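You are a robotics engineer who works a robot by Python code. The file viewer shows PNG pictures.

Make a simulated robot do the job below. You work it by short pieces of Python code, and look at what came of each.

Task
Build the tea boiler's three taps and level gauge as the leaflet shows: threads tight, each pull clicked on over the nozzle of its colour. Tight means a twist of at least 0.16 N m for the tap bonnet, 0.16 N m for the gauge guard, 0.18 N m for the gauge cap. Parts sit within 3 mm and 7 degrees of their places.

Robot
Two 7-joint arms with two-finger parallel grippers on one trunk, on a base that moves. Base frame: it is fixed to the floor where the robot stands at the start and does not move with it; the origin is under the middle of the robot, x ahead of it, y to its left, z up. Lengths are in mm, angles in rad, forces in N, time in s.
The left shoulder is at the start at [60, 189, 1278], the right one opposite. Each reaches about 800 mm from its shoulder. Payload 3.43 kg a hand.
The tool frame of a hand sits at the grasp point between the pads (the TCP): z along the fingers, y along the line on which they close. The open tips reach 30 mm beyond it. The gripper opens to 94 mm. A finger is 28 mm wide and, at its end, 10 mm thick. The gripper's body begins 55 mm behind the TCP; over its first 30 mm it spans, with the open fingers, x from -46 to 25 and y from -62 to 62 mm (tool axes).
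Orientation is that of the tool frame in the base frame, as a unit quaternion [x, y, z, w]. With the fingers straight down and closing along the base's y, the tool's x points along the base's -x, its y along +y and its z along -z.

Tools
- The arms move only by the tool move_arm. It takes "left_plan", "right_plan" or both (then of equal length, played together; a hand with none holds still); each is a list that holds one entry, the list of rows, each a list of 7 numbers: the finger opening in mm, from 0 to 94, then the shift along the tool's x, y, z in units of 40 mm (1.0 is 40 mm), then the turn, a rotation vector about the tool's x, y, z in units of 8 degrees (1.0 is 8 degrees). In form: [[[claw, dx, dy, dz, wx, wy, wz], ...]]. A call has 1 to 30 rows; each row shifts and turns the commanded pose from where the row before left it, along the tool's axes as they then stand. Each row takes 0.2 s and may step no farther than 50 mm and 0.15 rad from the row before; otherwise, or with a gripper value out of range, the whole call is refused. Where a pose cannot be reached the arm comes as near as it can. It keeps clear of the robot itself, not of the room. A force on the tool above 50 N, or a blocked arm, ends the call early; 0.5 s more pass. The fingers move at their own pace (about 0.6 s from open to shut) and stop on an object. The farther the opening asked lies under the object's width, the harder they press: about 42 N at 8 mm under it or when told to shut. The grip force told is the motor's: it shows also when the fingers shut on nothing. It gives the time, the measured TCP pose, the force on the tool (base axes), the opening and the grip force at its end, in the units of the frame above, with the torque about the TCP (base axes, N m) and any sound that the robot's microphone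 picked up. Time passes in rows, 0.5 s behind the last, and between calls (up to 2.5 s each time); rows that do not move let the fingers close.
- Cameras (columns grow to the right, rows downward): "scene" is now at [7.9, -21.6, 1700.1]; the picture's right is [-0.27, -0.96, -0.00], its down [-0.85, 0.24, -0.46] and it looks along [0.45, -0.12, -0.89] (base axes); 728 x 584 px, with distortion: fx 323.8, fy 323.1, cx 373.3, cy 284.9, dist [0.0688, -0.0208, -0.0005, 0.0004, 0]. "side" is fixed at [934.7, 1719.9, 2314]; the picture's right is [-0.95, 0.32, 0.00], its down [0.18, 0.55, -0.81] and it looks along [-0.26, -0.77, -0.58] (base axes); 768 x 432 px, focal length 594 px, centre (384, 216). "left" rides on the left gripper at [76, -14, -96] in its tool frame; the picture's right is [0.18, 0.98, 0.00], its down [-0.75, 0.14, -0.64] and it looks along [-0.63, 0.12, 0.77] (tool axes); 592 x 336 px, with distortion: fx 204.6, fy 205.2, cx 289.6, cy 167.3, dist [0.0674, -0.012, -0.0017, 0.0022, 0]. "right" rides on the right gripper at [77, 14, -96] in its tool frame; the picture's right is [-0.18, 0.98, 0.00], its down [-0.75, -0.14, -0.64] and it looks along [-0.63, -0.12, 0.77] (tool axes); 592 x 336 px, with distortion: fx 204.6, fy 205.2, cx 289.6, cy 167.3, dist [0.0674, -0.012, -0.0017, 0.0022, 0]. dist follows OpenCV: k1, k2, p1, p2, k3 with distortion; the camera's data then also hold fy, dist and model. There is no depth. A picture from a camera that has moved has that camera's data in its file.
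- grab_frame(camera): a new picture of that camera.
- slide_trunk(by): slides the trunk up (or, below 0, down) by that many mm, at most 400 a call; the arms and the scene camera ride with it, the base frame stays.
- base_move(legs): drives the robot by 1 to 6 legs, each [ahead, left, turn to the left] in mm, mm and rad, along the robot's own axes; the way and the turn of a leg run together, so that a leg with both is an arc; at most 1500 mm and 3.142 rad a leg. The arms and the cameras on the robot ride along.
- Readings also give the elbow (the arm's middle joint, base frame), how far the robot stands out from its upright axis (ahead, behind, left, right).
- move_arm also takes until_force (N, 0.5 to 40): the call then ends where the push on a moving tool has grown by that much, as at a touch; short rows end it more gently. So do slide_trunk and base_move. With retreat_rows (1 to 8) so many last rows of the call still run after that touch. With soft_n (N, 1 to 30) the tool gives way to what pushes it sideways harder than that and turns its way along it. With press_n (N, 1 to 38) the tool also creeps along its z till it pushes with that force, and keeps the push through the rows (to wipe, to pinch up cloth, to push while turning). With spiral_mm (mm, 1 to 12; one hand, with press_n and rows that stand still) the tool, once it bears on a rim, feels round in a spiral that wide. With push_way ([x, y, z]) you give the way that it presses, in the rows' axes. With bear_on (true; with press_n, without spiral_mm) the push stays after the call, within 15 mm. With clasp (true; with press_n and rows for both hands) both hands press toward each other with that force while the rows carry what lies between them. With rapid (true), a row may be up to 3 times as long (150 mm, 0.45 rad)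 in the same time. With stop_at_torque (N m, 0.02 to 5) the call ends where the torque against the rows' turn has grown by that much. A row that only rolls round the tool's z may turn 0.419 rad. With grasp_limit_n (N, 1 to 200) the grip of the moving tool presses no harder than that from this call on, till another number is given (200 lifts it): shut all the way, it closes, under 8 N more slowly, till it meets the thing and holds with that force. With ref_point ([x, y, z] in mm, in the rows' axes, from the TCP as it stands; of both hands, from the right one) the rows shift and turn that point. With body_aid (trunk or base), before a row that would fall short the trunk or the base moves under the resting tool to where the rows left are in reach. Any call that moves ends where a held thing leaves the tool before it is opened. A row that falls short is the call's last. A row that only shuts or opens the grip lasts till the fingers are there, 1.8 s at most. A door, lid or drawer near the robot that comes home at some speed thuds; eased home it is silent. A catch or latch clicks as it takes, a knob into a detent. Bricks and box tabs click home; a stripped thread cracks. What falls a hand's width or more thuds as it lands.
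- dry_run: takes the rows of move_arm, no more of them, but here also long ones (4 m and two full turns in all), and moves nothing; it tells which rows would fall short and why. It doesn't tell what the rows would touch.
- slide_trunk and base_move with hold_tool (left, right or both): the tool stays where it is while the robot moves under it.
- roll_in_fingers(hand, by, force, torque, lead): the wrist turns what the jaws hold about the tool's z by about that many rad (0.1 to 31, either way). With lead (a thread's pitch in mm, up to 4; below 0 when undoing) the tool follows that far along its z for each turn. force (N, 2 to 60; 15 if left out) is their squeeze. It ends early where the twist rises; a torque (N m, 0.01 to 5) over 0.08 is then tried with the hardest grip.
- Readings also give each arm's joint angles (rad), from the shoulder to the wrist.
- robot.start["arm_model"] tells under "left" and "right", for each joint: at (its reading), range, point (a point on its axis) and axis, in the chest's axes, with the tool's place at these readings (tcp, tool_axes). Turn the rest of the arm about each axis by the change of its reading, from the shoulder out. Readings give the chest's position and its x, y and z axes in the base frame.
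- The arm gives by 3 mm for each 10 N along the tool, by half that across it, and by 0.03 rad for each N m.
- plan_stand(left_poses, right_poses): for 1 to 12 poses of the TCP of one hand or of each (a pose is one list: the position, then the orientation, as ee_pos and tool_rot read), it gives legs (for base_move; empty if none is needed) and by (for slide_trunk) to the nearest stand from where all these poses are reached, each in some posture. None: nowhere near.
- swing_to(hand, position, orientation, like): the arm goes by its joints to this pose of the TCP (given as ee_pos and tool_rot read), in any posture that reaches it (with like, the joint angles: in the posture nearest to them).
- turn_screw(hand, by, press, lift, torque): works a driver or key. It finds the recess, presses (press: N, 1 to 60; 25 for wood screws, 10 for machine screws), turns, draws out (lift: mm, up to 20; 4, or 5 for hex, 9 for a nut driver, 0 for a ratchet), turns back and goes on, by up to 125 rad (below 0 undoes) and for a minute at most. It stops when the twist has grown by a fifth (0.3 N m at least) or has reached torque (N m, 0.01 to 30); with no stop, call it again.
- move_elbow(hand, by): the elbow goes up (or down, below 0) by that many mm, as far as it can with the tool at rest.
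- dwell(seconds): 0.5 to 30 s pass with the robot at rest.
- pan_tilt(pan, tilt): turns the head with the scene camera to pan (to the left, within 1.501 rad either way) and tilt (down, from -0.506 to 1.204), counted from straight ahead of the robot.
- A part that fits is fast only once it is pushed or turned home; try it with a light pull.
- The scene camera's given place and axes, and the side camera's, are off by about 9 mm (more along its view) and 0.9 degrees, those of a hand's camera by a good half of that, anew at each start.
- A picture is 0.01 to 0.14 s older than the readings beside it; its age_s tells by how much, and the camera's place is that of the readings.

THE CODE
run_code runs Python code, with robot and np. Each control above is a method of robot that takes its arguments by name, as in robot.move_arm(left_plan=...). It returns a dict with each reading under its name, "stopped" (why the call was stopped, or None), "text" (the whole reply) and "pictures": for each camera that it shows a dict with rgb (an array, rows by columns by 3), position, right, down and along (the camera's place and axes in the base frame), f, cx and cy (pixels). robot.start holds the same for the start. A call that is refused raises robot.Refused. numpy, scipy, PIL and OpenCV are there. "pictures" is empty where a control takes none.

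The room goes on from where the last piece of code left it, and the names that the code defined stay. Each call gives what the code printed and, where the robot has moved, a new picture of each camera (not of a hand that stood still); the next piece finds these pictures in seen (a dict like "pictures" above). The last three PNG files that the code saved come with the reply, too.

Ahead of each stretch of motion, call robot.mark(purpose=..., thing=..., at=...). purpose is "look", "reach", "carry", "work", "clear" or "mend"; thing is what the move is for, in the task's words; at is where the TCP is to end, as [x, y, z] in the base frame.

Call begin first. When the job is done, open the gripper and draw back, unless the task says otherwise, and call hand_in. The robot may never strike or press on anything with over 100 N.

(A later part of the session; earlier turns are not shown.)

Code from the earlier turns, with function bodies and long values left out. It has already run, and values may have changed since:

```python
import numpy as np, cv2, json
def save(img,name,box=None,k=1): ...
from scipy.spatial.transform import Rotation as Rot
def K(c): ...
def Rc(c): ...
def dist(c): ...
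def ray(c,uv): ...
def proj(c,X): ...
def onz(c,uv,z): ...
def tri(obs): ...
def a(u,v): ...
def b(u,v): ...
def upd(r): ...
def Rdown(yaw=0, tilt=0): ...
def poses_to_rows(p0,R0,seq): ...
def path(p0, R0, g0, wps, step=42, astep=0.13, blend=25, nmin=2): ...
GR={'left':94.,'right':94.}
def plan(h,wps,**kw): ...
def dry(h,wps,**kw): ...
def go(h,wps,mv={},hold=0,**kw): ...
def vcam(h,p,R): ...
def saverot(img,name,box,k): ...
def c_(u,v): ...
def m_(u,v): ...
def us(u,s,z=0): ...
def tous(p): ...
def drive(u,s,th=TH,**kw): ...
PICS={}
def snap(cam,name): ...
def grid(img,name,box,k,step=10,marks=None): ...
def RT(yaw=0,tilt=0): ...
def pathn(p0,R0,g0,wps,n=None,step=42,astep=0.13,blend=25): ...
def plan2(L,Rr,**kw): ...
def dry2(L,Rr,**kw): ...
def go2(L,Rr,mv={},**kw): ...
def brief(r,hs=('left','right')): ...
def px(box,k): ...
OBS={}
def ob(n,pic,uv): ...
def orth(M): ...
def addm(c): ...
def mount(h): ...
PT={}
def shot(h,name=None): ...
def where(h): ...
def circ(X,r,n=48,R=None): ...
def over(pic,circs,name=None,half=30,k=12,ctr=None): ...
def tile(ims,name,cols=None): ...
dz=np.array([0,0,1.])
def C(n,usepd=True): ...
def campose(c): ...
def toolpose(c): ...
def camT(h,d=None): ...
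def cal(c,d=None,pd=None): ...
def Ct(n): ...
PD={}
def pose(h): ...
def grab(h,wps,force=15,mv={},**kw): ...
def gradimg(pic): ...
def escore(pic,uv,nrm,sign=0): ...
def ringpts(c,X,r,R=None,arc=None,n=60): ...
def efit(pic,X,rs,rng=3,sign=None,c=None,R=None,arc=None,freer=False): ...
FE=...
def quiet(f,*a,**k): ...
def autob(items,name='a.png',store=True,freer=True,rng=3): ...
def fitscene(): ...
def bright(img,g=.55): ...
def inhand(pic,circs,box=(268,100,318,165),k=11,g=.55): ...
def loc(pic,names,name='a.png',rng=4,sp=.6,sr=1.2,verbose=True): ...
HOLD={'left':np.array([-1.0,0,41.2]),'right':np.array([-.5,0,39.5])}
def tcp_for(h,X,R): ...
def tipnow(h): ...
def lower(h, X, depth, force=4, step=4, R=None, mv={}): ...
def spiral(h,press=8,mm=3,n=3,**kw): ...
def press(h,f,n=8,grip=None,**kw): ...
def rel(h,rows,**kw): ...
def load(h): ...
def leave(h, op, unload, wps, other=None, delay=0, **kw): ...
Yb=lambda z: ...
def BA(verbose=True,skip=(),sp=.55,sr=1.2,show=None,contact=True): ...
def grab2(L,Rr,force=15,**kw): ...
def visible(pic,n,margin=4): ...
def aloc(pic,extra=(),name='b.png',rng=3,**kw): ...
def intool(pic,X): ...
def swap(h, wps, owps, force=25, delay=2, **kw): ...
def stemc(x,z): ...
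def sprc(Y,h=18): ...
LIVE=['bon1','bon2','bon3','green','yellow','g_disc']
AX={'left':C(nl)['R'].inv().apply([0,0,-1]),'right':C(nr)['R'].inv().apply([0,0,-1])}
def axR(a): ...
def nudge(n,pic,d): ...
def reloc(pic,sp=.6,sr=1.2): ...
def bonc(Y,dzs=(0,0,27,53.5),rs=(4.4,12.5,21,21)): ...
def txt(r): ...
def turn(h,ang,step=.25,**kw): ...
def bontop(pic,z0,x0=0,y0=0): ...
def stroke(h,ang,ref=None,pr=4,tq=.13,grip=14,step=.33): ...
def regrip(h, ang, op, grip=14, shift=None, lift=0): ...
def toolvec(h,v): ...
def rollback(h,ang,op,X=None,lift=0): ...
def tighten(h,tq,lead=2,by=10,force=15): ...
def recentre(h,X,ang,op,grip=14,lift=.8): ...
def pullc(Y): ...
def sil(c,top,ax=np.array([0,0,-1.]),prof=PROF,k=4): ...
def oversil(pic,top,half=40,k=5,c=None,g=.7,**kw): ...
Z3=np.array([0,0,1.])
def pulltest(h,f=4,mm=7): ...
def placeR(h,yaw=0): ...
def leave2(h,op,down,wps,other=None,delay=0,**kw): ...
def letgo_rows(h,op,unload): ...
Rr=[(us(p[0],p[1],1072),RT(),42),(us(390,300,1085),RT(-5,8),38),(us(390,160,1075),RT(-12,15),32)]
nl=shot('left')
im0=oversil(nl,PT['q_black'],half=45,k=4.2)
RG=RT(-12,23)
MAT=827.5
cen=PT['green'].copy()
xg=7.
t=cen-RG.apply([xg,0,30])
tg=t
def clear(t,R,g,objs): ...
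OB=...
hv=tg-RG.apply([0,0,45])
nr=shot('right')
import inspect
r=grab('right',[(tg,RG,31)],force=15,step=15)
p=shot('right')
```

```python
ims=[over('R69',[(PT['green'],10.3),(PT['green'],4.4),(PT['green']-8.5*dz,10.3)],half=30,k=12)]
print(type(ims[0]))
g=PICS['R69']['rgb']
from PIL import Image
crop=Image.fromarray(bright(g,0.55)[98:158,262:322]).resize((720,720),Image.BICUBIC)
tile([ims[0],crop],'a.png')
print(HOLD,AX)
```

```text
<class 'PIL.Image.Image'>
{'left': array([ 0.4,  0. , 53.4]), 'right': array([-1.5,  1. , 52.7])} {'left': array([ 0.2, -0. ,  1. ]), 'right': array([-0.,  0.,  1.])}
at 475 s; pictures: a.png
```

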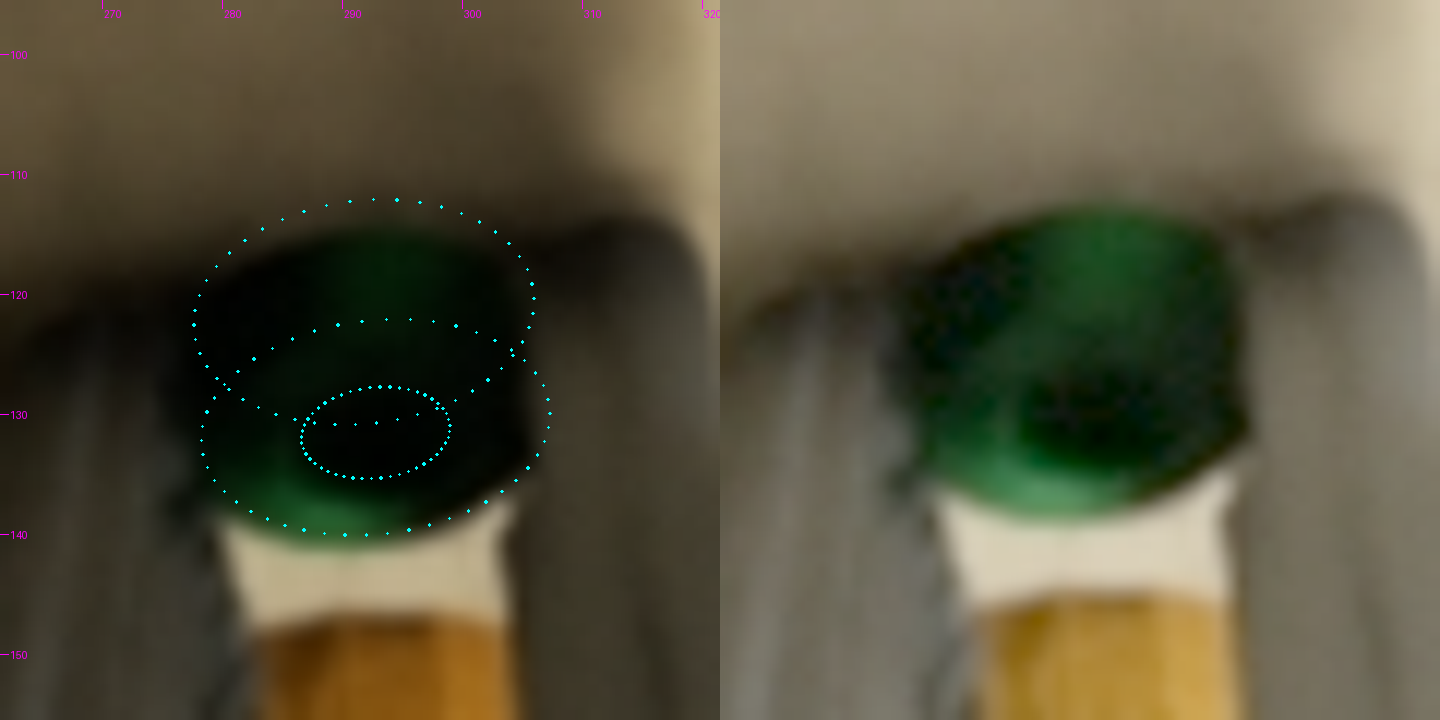

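```python
def both(h,wps,owps,delay=2,mv={},**kw):
    o='left' if h=='right' else 'right'
    p,R=pose(h); rows=poses_to_rows(p,R,path(p,R,GR[h],wps,**kw))
    p,R=pose(o); ro=[[GR[o],0,0,0,0,0,0]]*delay+poses_to_rows(p,R,path(p,R,GR[o],owps,**kw))
    n=max(len(rows),len(ro)); rows+=[[rows[-1][0],0,0,0,0,0,0]]*(n-len(rows)); ro+=[[ro[-1][0],0,0,0,0,0,0]]*(n-len(ro))
    d=robot.dry_run(**{h+'_plan':[rows],o+'_plan':[ro]}); print(n,d['text'])
    if 'every row' not in d['text']: return None
    r=upd(robot.move_arm(**{h+'_plan':[rows],o+'_plan':[ro]},**mv)); GR[h]=rows[-1][0]; GR[o]=ro[-1][0]; brief(r); return r
G0=intool('R69',PT['green']); AXG=pose('right')[1].inv().apply([0,0,-1]); print(G0,AXG)
if 'green' in LIVE: LIVE.remove('green')
p0,_=pose('right')
hb=PT['p_blue'].copy(); hb[2]=931
robot.mark(purpose='reach',thing='blue pull',at=[float(x) for x in hb])
RA=RT(0,23)
r=both('right',[(p0+22*dz,RG,0),(us(480,-660,960),RG,0),(us(385,-790,1085),RA,0)],[(hb+60*dz+us(-15,40,0),RT(),44),(hb,RT(),44)],delay=3,step=36,blend=20) if False else None
```

```text
[ 5.4  0.8 25.6] [0.4 0.  0.9]
at 475 s; pictures: none, as the robot has not moved
```

```python
r=both('right',[(p0+32*dz,RG,0),(us(480,-660,960),RG,0),(us(385,-790,1085),RA,0)],[(hb+55*dz+us(-12,45,0),RT(),44),(hb,RT(),44)],delay=1,step=34,blend=18)
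pl=shot('left'); pr_=shot('right'); print(pl,pr_)
where('left')
a=oversil(pl,PT['p_blue'],half=45,k=8)
b=Image.fromarray(bright(PICS[pr_]['rgb'],0.55)[98:158,262:322]).resize((720,720),Image.BICUBIC)
tile([a,b],'a.png')
```

```text
16 every row is in reach
t 479.6 stopped None []
  left us [ 474.7 -543.9  930.9] yaw -0.1 z [0.0, 0.0, -1.0] F [ 0.9 -1.  -0.1] M [-0.01, -0.0, -0.06] grip 44.1 0.0
  right us [ 387.8 -791.9 1083.4] yaw -0.1 z [0.392, 0.007, -0.92] F [ 0.1 -0.8 -0.4] M [0.02, 0.0, -0.03] grip 19.1 12.8
   {"left joints allow a turn about the tool's z of": [3.491, -2.443], "right joints allow a turn about the tool's z of": [2.618, -4.887]}
L79 R70
  true left [475.18, -543.72, 930.36] yaw -0.07 z [-0.0008, 0.0002, -1.0]
at 480 s; pictures: scene, right, left, side, a.png
```

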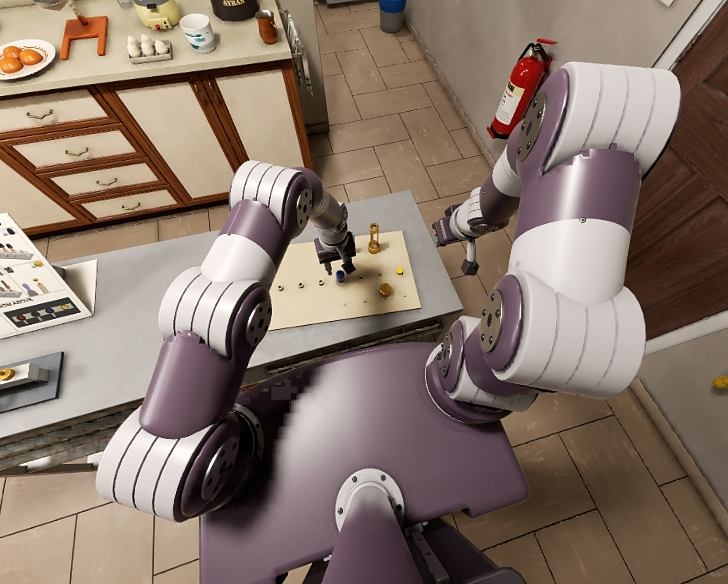

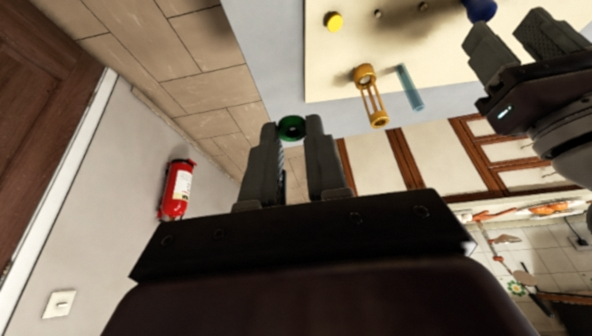

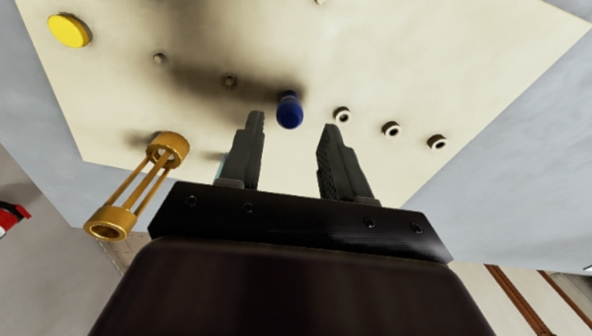

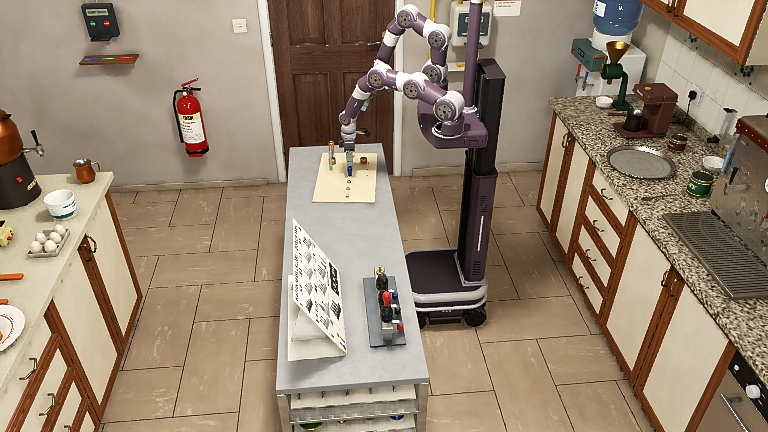

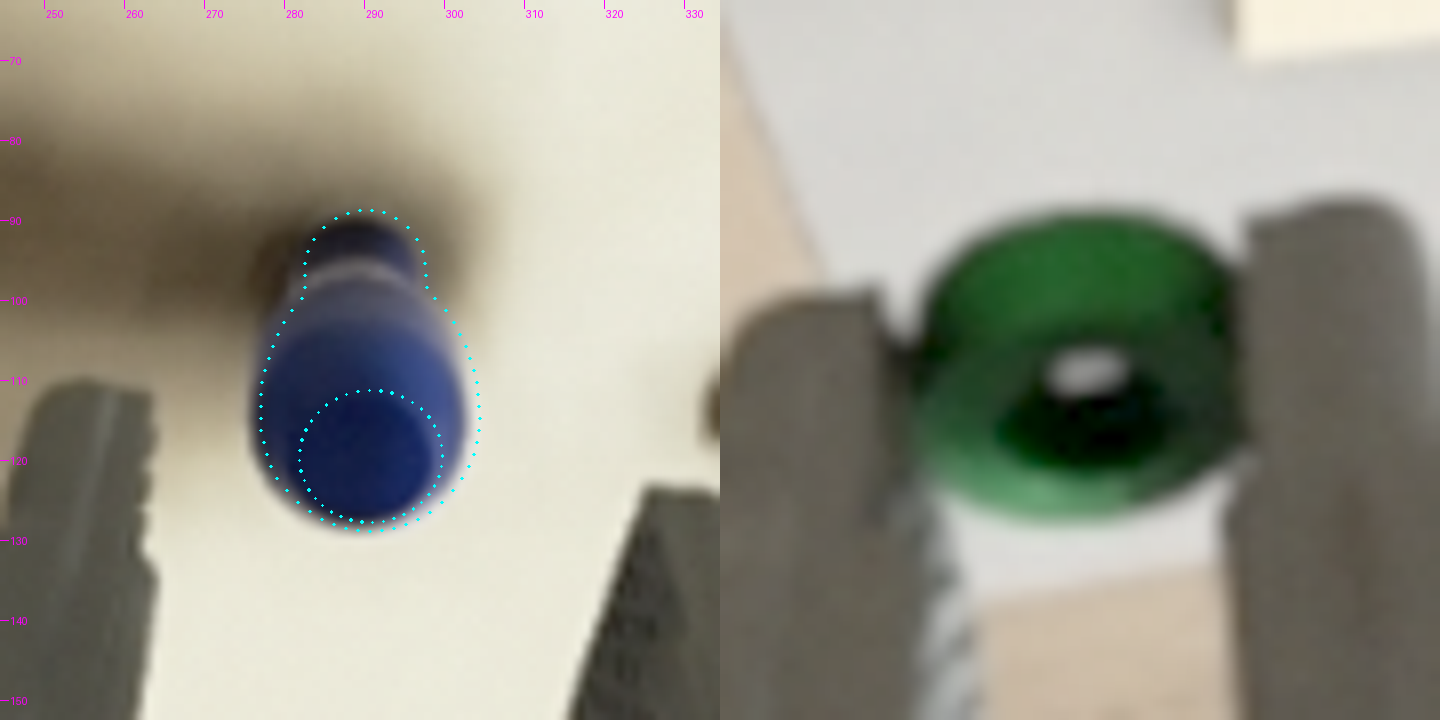

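```python
c=C('L79'); uv=np.array(proj(c,PT['p_blue'])).ravel(); print(uv)
X=onz(c,uv+np.array([-1.5,0.5]),PT['p_blue'][2]); print(tous(X), tous(X-PT['p_blue']))
PB=np.array(X); t=PB.copy(); t[2]=881
robot.mark(purpose='reach',thing='blue pull',at=[float(x) for x in t])
r=grab('left',[(t,RT(),44)],force=30,step=18)
where('left'); pl=shot('left'); print(pl,intool(pl,PB),intool(pl,PB-51*dz))
a=oversil(pl,PB,half=45,k=8); tile([a],'a.png')
```

```text
[290.9 119.8]
[ 475.4 -545.   878.5] [ 0.7 -1.2  0. ]
t 482.0 stopped None []
  left us [ 475.2 -544.6  882.2] yaw -0.1 z [0.006, 0.003, -1.0] F [-0.1 -0.  -0.1] M [-0.04, 0.05, 0.0] grip 23.5 27.6
   {'left_mean force': [-0.05, 0.09, -0.15], 'right_mean force': [0.14, 0.0, -0.13], "left joints allow a turn about the tool's z of": [3.491, -2.443]}
  true left [474.65, -544.37, 881.94] yaw -0.07 z [0.0056, 0.0021, -1.0]
L80 [-0.7 -0.6  3.4] [-0.5 -0.7 54.4]
at 482 s; pictures: scene, left, side, a.png
```

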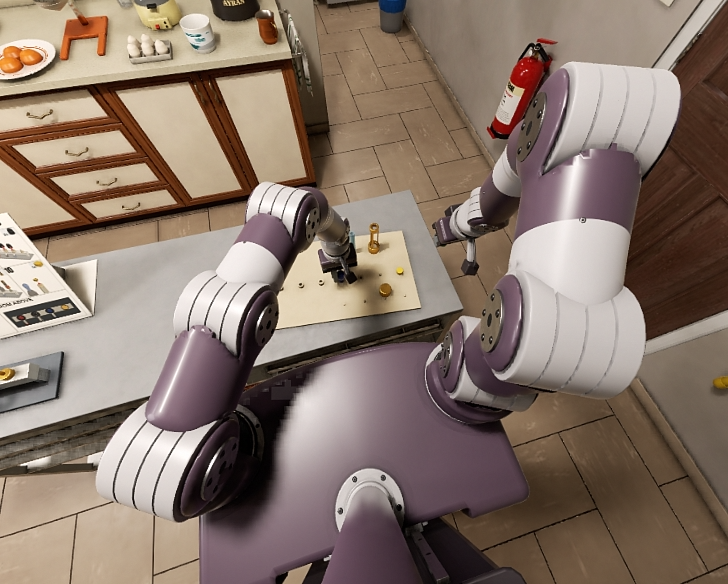

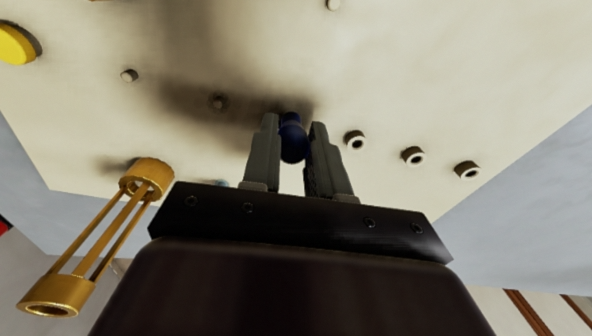

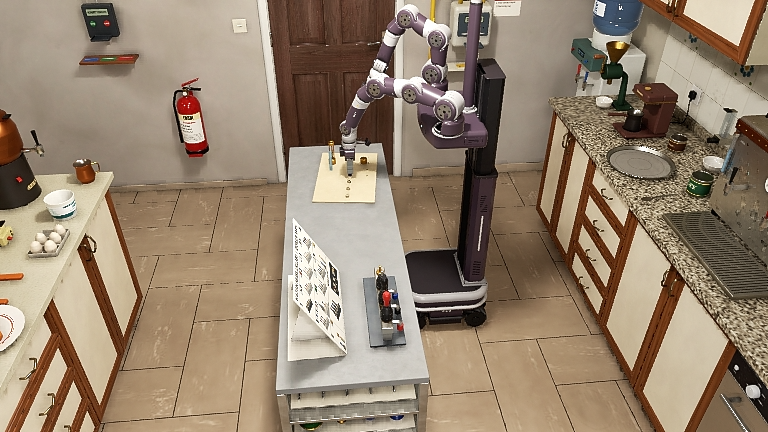

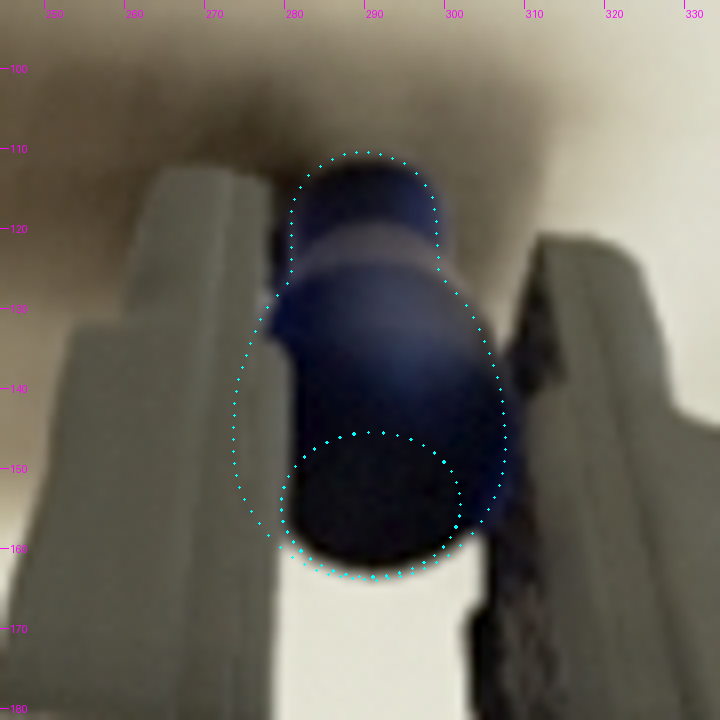

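```python
HOLD['left']=np.array([-0.5,-0.3,54.2]); AX['left']=np.array([0.,0.,1.])
tb=tcp_for('left',PT['t_blue']+28*dz,RT())
robot.mark(purpose='carry',thing='blue pull',at=[float(x) for x in tb])
p0,_=pose('left')
r=go('left',[(p0+45*dz,RT(),0),(us(397.4,tous(tb)[1]-781,tb[2]+3),RT(),0)],step=38,blend=22)
r=drive(5,290)
pl=shot('left'); pr_=shot('right'); print(pl,pr_)
where('left'); where('right')
```

```text
t 483.8 stopped None []
  left us [ 398.5 -450.8 1061.3] yaw 0.1 z [-0.0, 0.004, -1.0] F [ 0.4 -0.6 -0.1] M [0.01, 0.0, -0.02] grip 23.5 27.4
   {"left joints allow a turn about the tool's z of": [3.316, -2.618]}
t 488.1 stopped None []
  left us [ 395.8  330.3 1061.1] yaw 0.1 z [-0.004, -0.0, -1.0] F [ 0.3 -0.  -1.3] M [0.01, -0.01, 0.0] grip 23.5 27.7
  right us [ 384.3  -10.8 1084.3] yaw -0.1 z [0.393, 0.011, -0.919] F [ 0.5  0.1 -0.3] M [0.04, -0.0, 0.02] grip 19.1 12.4
base [  7.  289.6   0. ] -12.891550390443523
L81 R71
  true left [395.79, 330.46, 1060.87] yaw 0.04 z [-0.0053, -0.0003, -1.0]
  true right [384.35, -10.86, 1083.83] yaw -0.05 z [0.3923, 0.0093, -0.9198]
at 488 s; pictures: scene, right, left, side
```

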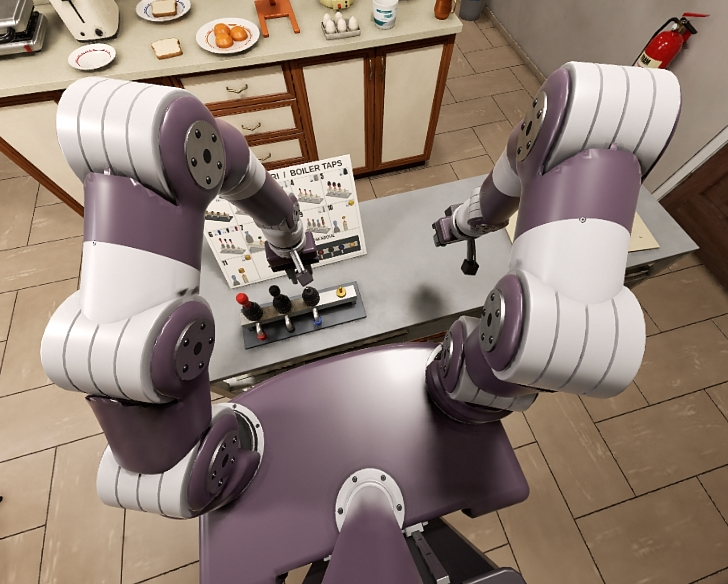

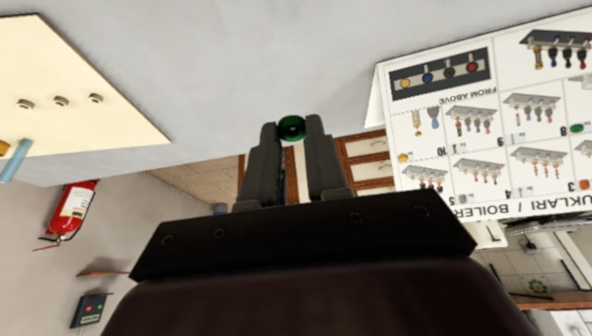

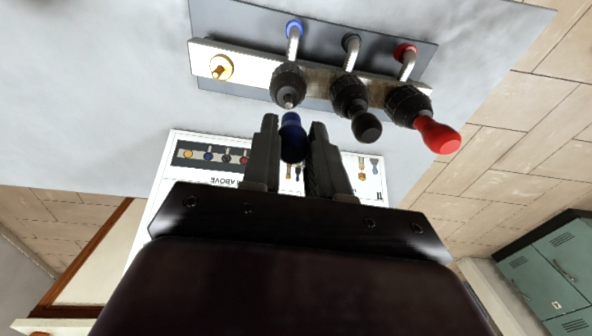

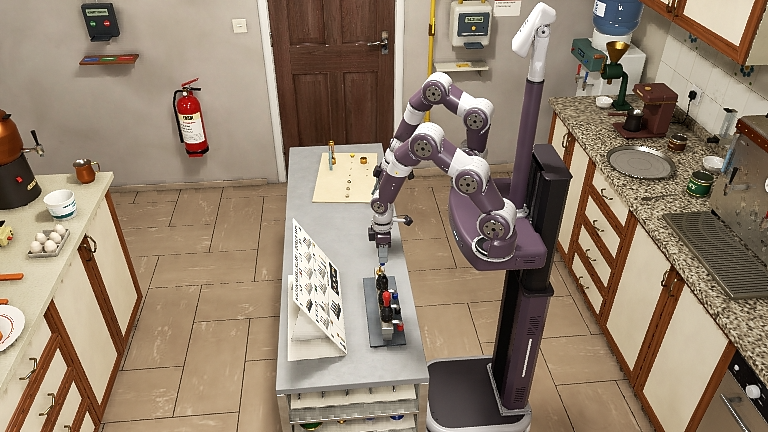

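```python
print(LIVE)
loc('L81',['g_disc','t_blue'],name='b.png',rng=4)
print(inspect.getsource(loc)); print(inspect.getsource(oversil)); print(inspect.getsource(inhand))
a=oversil('L81',np.array([-0.7,-0.3,3.2]),half=40,k=9,c=Ct('L81'),ax=Z3)
b=over('L81',[(PT['t_blue'],3.0),(np.r_[PT['t_blue'][:2],956.5],10)],half=30,k=12)
tile([a,b],'a.png')
```

```text
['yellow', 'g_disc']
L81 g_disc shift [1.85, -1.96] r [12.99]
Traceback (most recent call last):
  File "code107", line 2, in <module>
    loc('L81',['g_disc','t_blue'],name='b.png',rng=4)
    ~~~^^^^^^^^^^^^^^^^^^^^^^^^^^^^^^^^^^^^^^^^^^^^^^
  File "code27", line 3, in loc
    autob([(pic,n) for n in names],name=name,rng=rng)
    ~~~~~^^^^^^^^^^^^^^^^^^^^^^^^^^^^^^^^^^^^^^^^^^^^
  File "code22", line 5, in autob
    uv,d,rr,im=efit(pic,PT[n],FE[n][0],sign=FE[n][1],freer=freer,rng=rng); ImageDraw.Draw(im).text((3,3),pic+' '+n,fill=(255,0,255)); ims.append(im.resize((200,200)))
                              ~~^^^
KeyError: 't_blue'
at 488 s; pictures: none, as the robot has not moved
```

```python
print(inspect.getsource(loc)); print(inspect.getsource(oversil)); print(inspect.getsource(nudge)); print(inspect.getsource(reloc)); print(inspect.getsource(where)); print(FE.keys())
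loc('L81',['g_disc'],name='b.png',rng=4)
a=oversil('L81',np.array([-0.7,-0.3,3.2]),half=40,k=9,c=Ct('L81'),ax=Z3)
b=over('L81',[(PT['t_blue'],3.0),(np.r_[PT['t_blue'][:2],956.5],10)],half=30,k=12)
c_=over('L81',[(PT['g_disc'],13.0),(PT['g_tip'],3.7)],half=30,k=12)
tile([a,b,c_],'a.png')
```

```text
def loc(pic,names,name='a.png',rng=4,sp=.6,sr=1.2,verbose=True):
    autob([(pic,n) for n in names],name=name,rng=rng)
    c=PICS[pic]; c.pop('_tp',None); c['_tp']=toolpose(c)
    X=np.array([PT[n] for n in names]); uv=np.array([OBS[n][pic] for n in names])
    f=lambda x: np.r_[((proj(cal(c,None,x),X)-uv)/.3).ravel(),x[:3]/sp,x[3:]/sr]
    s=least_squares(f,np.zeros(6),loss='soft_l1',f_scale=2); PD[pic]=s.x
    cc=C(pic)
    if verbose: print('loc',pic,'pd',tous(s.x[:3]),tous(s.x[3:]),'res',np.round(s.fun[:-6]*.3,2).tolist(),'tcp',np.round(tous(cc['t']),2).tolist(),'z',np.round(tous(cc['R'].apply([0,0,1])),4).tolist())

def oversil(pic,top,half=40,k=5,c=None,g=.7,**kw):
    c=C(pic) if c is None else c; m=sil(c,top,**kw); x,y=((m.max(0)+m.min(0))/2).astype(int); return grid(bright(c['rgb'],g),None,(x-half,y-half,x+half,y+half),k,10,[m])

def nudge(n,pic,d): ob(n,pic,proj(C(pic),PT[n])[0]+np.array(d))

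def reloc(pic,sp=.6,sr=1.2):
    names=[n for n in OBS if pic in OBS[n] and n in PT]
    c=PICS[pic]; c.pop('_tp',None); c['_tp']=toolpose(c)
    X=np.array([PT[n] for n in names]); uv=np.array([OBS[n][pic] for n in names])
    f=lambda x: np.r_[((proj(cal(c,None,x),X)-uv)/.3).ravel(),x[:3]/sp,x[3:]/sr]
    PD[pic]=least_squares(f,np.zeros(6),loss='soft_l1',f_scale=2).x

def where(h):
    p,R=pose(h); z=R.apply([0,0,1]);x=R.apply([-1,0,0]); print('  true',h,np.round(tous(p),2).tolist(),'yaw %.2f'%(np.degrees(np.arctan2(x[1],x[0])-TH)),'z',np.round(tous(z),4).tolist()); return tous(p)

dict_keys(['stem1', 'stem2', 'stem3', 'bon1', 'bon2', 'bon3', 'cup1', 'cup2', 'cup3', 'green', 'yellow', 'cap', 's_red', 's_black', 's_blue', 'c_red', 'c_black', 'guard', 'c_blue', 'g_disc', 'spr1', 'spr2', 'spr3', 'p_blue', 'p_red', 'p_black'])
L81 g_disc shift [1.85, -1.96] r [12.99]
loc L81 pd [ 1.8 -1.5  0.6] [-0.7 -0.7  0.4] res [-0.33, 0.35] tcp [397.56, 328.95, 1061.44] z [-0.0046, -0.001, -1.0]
at 488 s; pictures: b.png
```

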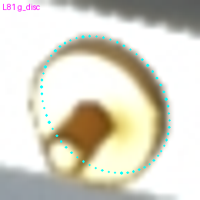

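```python
PD.pop('L81',None); OBS['g_disc'].pop('L81',None)
a=oversil('L81',np.array([-0.7,-0.3,3.2]),half=35,k=8,c=Ct('L81'),ax=Z3)
b=over('L81',[(PT['t_blue'],3.0),(np.r_[PT['t_blue'][:2],956.5],10)],half=20,k=14)
c_=over('L81',[(PT['g_disc'],13.0),(PT['g_tip'],3.7)],half=20,k=14)
d_=oversil('L81',PT['q_black'],half=35,k=8)
tile([a,b,c_,d_],'a.png',cols=2)
```

```text
at 488 s; pictures: a.png
```

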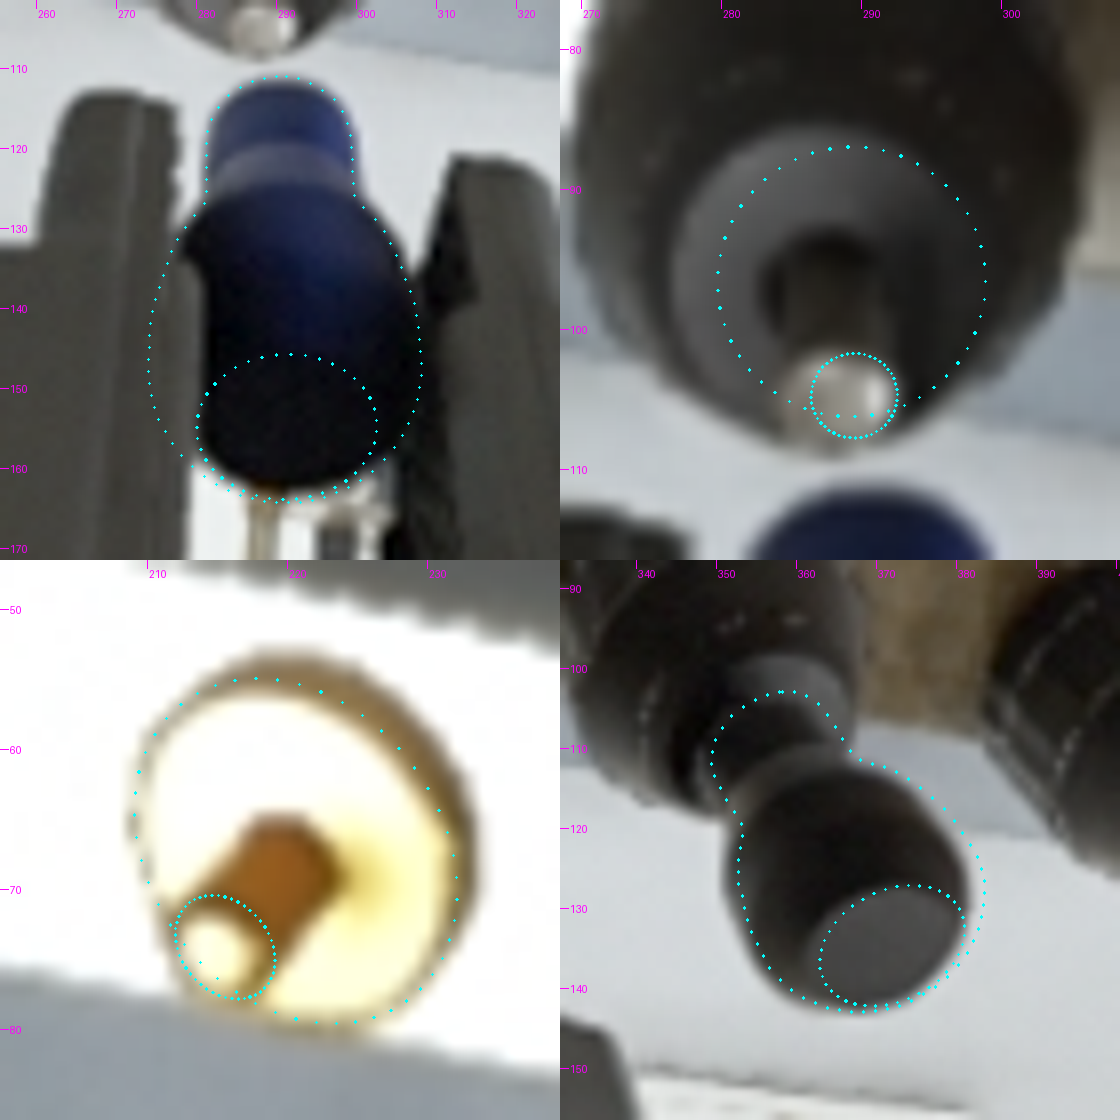

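```python
c=C('L81'); XB=np.array(onz(c,np.array([287.9,105.1]),976.3)); print(tous(XB),tous(XB-PT['t_blue']))
HOLD['left']=np.array([-0.6,-0.3,54.2])
robot.mark(purpose='carry',thing='blue pull',at=[float(x) for x in tcp_for('left',XB-16*dz,RT())])
r=go('left',[(tcp_for('left',XB+7*dz,RT()),RT(),0)],step=16)
pl=shot('left'); print(pl); where('left'); print(tous(tipnow('left')-XB))
b=over(pl,[(XB,3.6),(np.r_[XB[:2],956.5],11)],half=25,k=14)
tile([b],'a.png')
```

```text
[396.6 328.2 976.3] [ 0.6 -1.5 -0. ]
t 489.3 stopped None []
  left us [ 394.6  329.6 1037.7] yaw -0.1 z [-0.002, -0.0, -1.0] F [-0.6  0.2 -0.6] M [0.01, -0.03, -0.01] grip 23.5 27.3
   {"left joints allow a turn about the tool's z of": [3.316, -2.443]}
L82
  true left [394.92, 329.07, 1037.86] yaw 0.00 z [-0.001, -0.001, -1.0]
[-1.1  0.5  7.4]
at 489 s; pictures: scene, left, side, a.png
```

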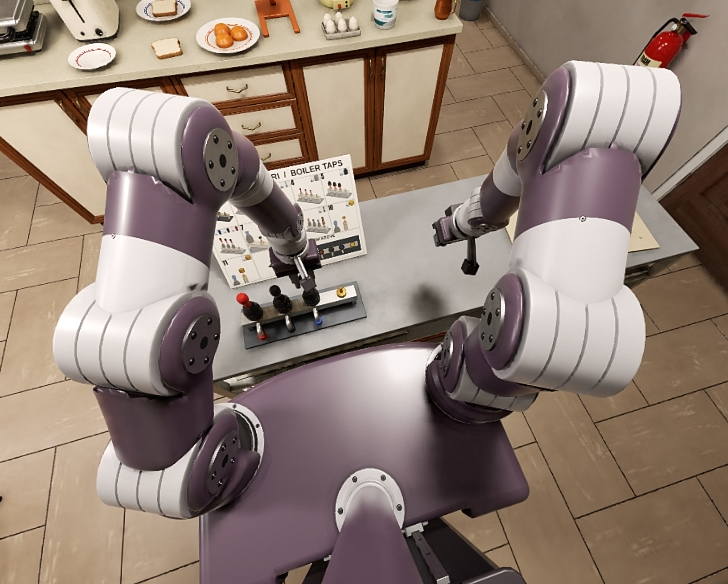

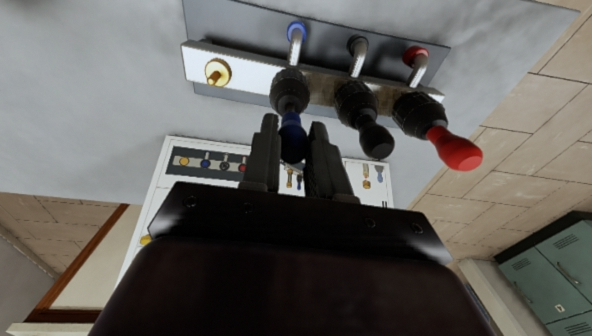

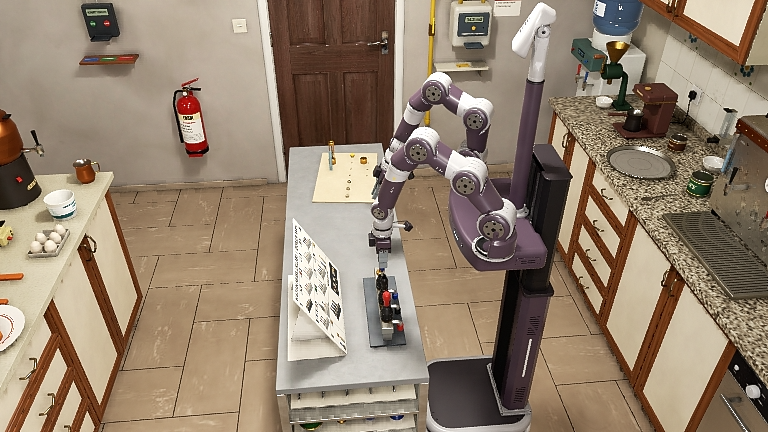

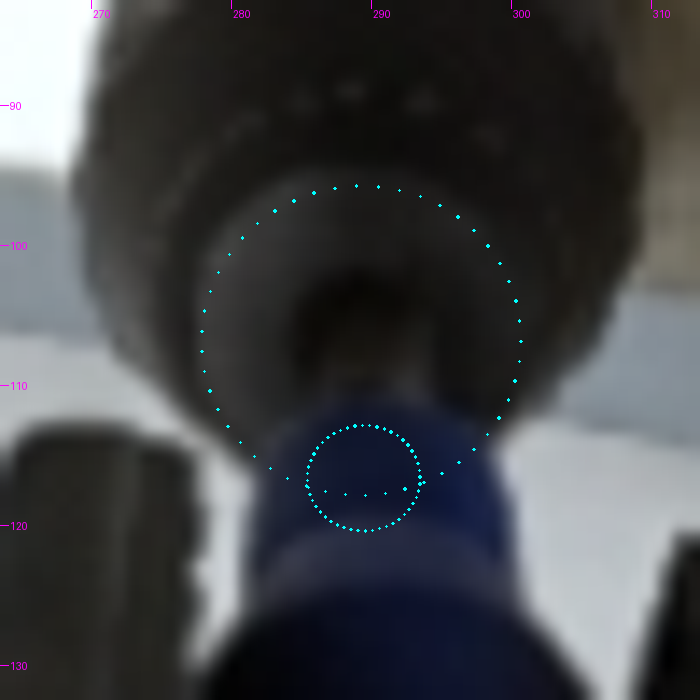

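```python
XB2=XB+us(-0.3,0,0)
robot.mark(purpose='work',thing='blue pull',at=[float(x) for x in tcp_for('left',XB2-16*dz,RT())])
r=lower('left',XB2,19,force=5.5,step=4,R=RT())
print([l for l in r['text'].split('\n') if 'heard' in l or 'sound' in l])
```

```text
t 491.7 stopped stopped in row 8 (left hand): the force on the tool changed by as much as was asked; the commanded pose now lies on the row's line, as far along as the tool got [('heard', 'snap')]
  left us [ 394.9  329.6 1014.4] yaw -0.1 z [-0.002, -0.002, -1.0] F [ 0.5 -0.8  0.5] M [0.0, 0.03, 0.03] grip 23.5 27.8
   {"left joints allow a turn about the tool's z of": [3.316, -2.443], 'heard': 'snap', 'stopped in row 8 (left hand)': "the force on the tool changed by as much as was asked; the commanded pose now lies on the row's line, as far along as the tool got"}
L83 tip - target [ -0.    0.7 -16. ]
['heard: snap']
at 492 s; pictures: scene, left, side
```

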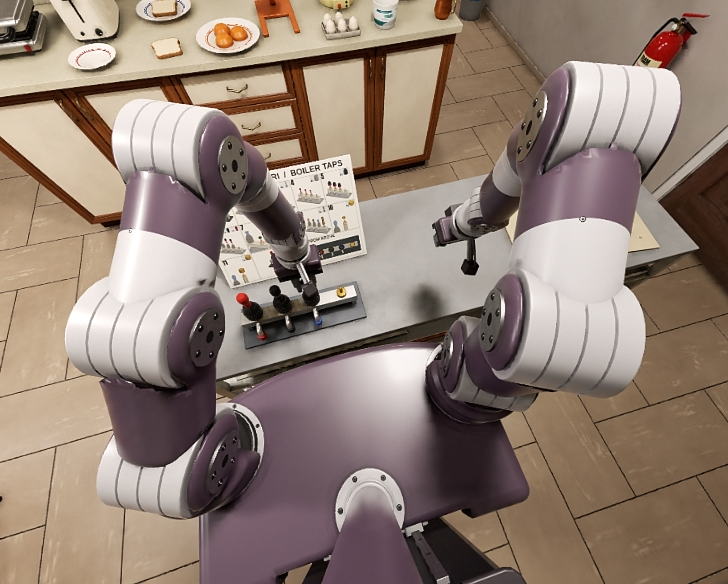

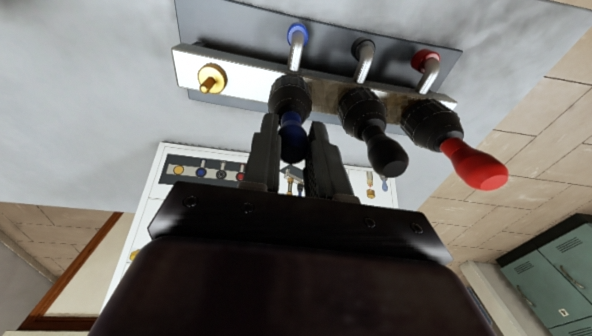

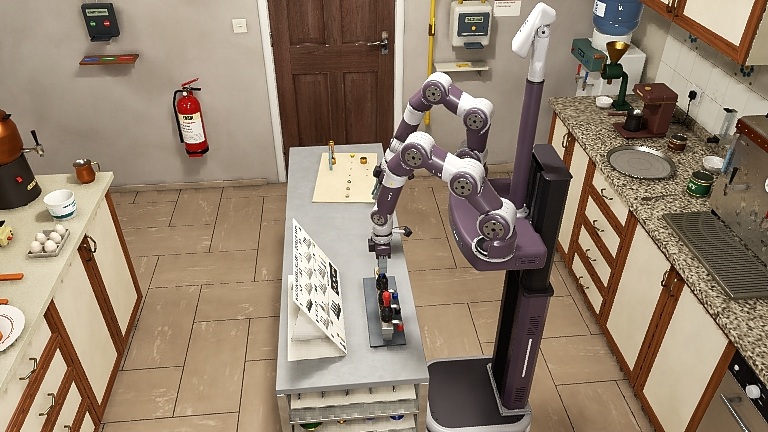

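```python
z0=pose('left')[0][2]
r=rel('left',[[0,0,0,-.8/40,0,0,0]]*6,until_force=3)
print('rise',pose('left')[0][2]-z0)
PT['q_blue']=np.r_[XB2[:2],1011.2]
```

```text
t 493.1 stopped stopped in row 4 (left hand): the force on the tool changed by as much as was asked; the commanded pose now lies on the row's line, as far along as the tool got []
  left us [ 396.4  328.8 1015.3] yaw -0.1 z [-0.002, -0.0, -1.0] F [-0.7 -0.6 -1.2] M [0.02, 0.05, -0.02] grip 23.5 27.4
   {"left joints allow a turn about the tool's z of": [3.316, -2.443], 'stopped in row 4 (left hand)': "the force on the tool changed by as much as was asked; the commanded pose now lies on the row's line, as far along as the tool got"}
rise 0.6605735718044343
at 493 s; pictures: scene, side
```

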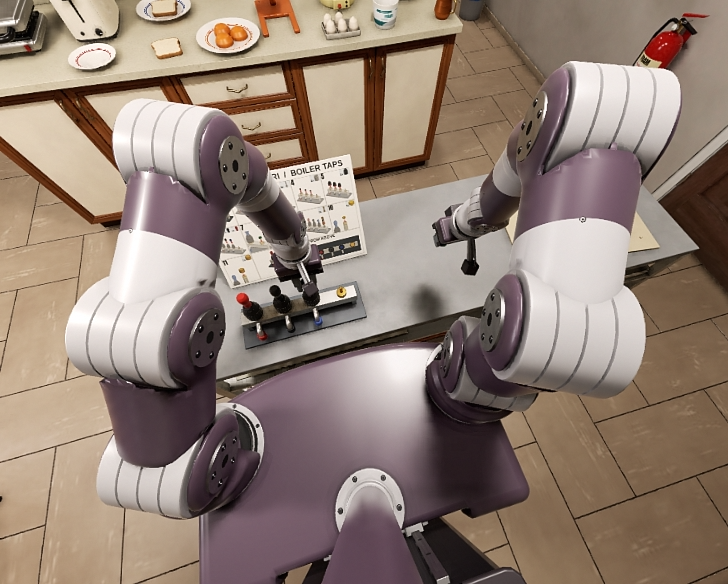

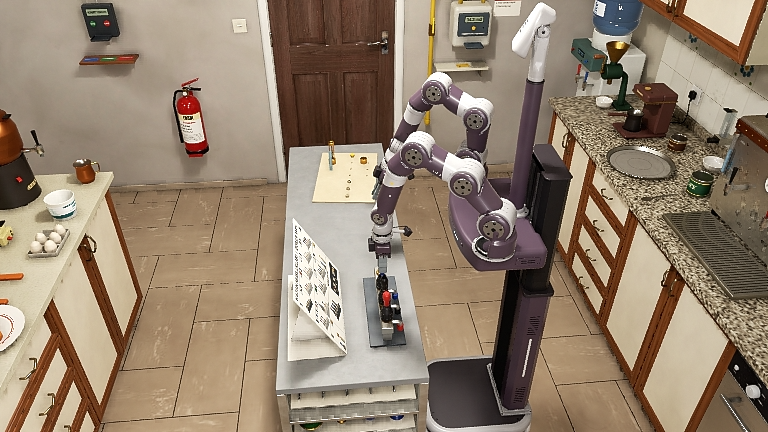

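```python
def axR(a): return Rot.align_vectors([a],[[0,0,1]])[0]
RAX=axR(AXG)
def gcirc(top,r,h,ri,R=RAX):
    a=R.apply([0,0,1]); return [(top,r,48,R),(top+h*a,r,48,R),(top,ri,32,R),(top+h*a,ri,32,R)]
ims=[inhand(p,gcirc(G0+np.array([-0.5,-0.5,0]),10.1,6.5,4.4),box=(272,106,312,146),k=18,g=0.6) for p in ('R70','R71')]
tile(ims,'a.png')
```

```text
at 493 s; pictures: a.png
```

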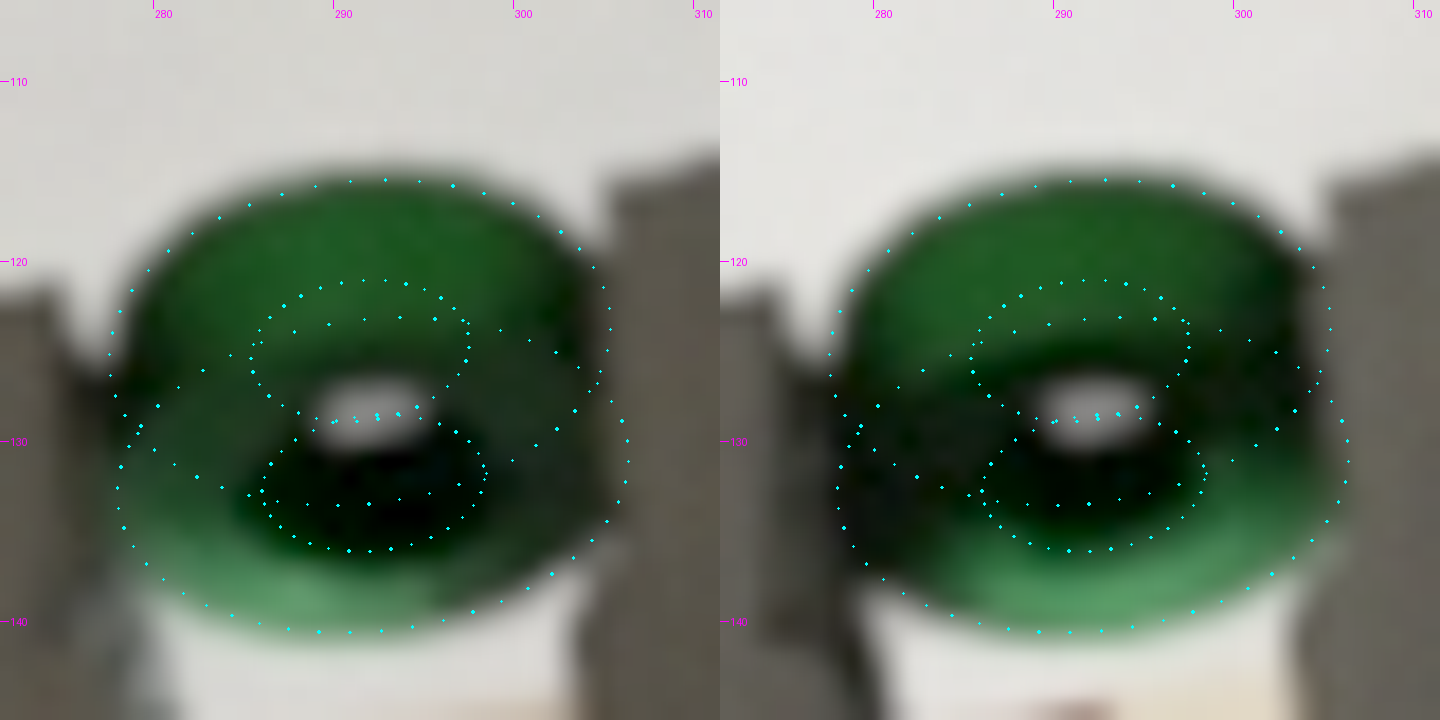

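```python
pics=[p for p in OBS['green']]
for p in pics:
    c=C(p); d=PT['green']-c['position'] if 'position' in c else None
    print(p,np.round(np.linalg.norm(d)),np.round(tous(d/np.linalg.norm(d)),2),np.round(OBS['green'][p]-proj(c,PT['green'])[0],2))
print(FE['green'])
```

```text
R3 371.0 [ 0.5  0.  -0.8] [-0.   0.2]
L3 479.0 [ 0.4 -0.6 -0.7] [0.2 0.2]
Traceback (most recent call last):
  File "code18", line 9, in cal
    t,R=c['_tp'] if '_tp' in c else toolpose(c)
                                    ~~~~~~~~^^^
  File "code18", line 5, in toolpose
    p,R=campose(c); Rq=Rot.from_quat(c['q']); return (p+c['tcp'])/2, Rot.from_rotvec((Rq*R.inv()).as_rotvec()/2)*R
        ~~~~~~~^^^
  File "code18", line 3, in campose
    o,M=mount(c['cam']); R=Rot.from_matrix(orth(Rc(c))@M.T); return np.array(c['position'])-R.apply(o),R
        ~~~~~^^^^^^^^^^
  File "code14", line 11, in mount
    def mount(h): return np.mean([m[0] for m in MNT[h]],0),orth(np.mean([m[1] for m in MNT[h]],0))
                                                ~~~^^^
KeyError: 'scene'
at 493 s; pictures: none, as the robot has not moved
```

```python
cand=[]
for p in PICS:
    if not (p[0] in 'LR' and p[1:].isdigit()): continue
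    if (p[0]=='R' and int(p[1:])>69) or (p[0]=='L' and int(p[1:])>78): continue
    try: c=C(p)
    except Exception as e: continue
    d=PT['green']-c['position']; n=np.linalg.norm(d); uv=proj(c,PT['green'])[0]
    if n<300 and 0<uv[0]<592 and 0<uv[1]<200 and d@np.array(c['along'])>0:
        print(p,round(n),np.round(tous(d/n),2),np.round(uv,1), np.round(OBS['green'][p]-uv,2) if p in OBS['green'] else None, p in PD); cand.append(p)
print(FE['green'])
```

```text
R11 235 [ 0.3 -0.6 -0.8] [161.7 127.9] [-0.1 -0.2] True
R12 205 [ 0.4 -0.7 -0.6] [138.4 158.3] [-0.1 -0.3] True
R20 228 [-0.3 -0.  -1. ] [229.   30.4] [-0.1 -0.3] True
R21 150 [-0.4 -0.1 -0.9] [199.9  53.5] [-0.1 -0.1] True
R33 262 [ 0.4 -0.7 -0.6] [136.1 174.7] [ 0.1 -0.1] True
R38 260 [ 0.7  0.2 -0.7] [375.9 186. ] None True
R62 196 [ 0.7  0.  -0.7] [317.6 172. ] None True
L72 240 [ 0.5 -0.1 -0.8] [241.5 131. ] None True
L73 199 [ 0.6 -0.1 -0.8] [230.9 157.6] None True
R68 189 [ 0.7 -0.2 -0.7] [289.2 105.6] [-0.3 -0.1] True
R69 148 [ 0.8 -0.2 -0.6] [292.8 131.7] None False
([9.5, 4], [0, 0])
at 493 s; pictures: none, as the robot has not moved
```

```python
G=PT['green']
ims=[over(p,[(G,10.1),(G-6.7*dz,10.1),(G,5.0)],half=19,k=10) for p in ['R11','R12','R20','R21','R33','R68']]
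tile(ims,'a.png',cols=3)
```

```text
at 493 s; pictures: a.png
```

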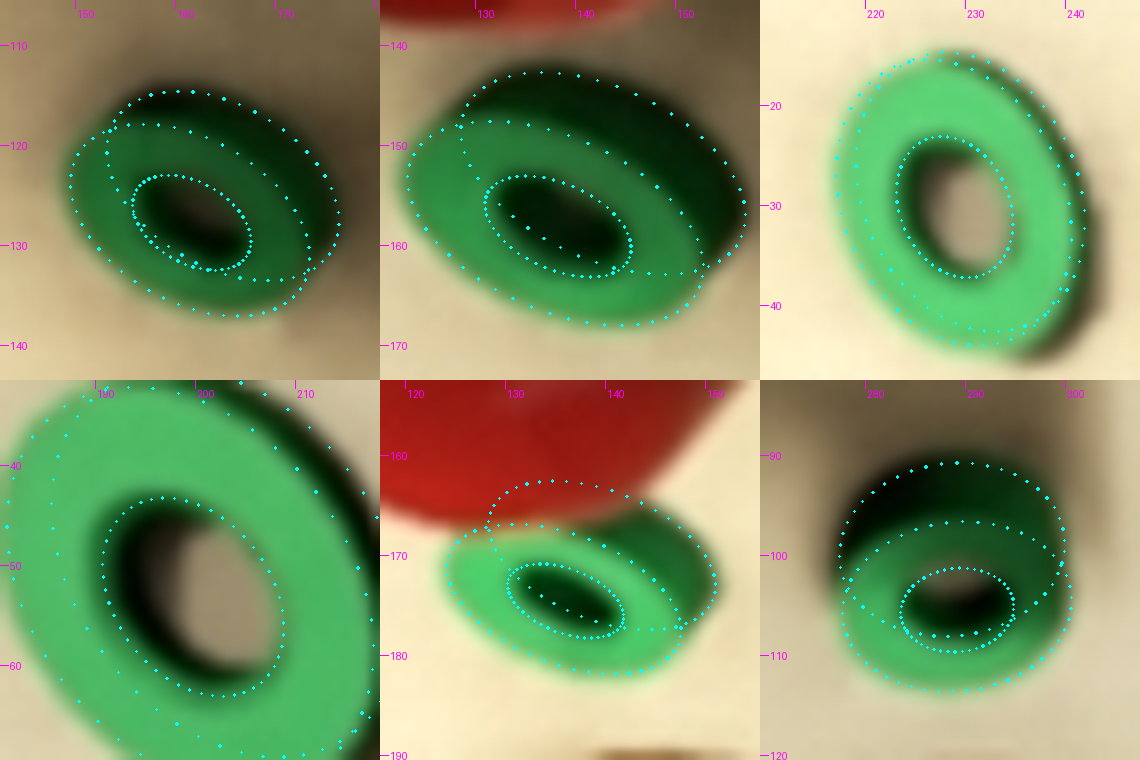

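```python
HOLD['right']=G0+np.array([-0.5,-0.5,0])+6.9*AXG; AX['right']=AXG.copy(); print(HOLD['right'],AXG)
OM={'blue':(PT['q_blue'],[(899,957,21),(957,1011.5,12.3)]),'black':(PT['q_black'],[(899,957,21),(957,1011.5,12.3)])}
for yaw in (0,15,25,35,45,60):
    R=placeR('right',yaw); t=tcp_for('right',PT['g_disc'],R)
    print(yaw,np.round(tous(t),1),np.round(tous(R.apply([0,0,1])),2),clear(t,R,30,OM), 'cam',np.round(tous(t+R.apply([79,15,-105]))))
```

```text
[ 7.6  0.3 31.9] [0.4 0.  0.9]
0 [391.9 248.1 937.9] [ 0.4 -0.  -0.9] {'blue': ('body', 5.7, 5.7), 'black': ('body', 81.0, 81.0)} cam [ 278.  263. 1003.]
15 [392.2 246.7 937.9] [ 0.4  0.1 -0.9] {'blue': ('body', 4.1, 4.1), 'black': ('body', 79.3, 79.3)} cam [ 278.  232. 1003.]
25 [392.6 245.8 937.9] [ 0.4  0.2 -0.9] {'blue': ('body', 8.7, 8.7), 'black': ('body', 81.2, 81.2)} cam [ 283.  211. 1003.]
35 [393.1 244.9 937.9] [ 0.3  0.2 -0.9] {'blue': ('body', 18.0, 18.0), 'black': ('body', 86.1, 86.1)} cam [ 291.  192. 1003.]
45 [393.8 244.2 937.9] [ 0.3  0.3 -0.9] {'blue': ('f+', 27.9, 28.5), 'black': ('body', 93.3, 93.3)} cam [ 302.  174. 1003.]
60 [395.  243.3 937.9] [ 0.2  0.3 -0.9] {'blue': ('f+', 31.2, 41.5), 'black': ('f+', 105.5, 107.5)} cam [ 325.  152. 1003.]
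at 493 s; pictures: none, as the robot has not moved
```

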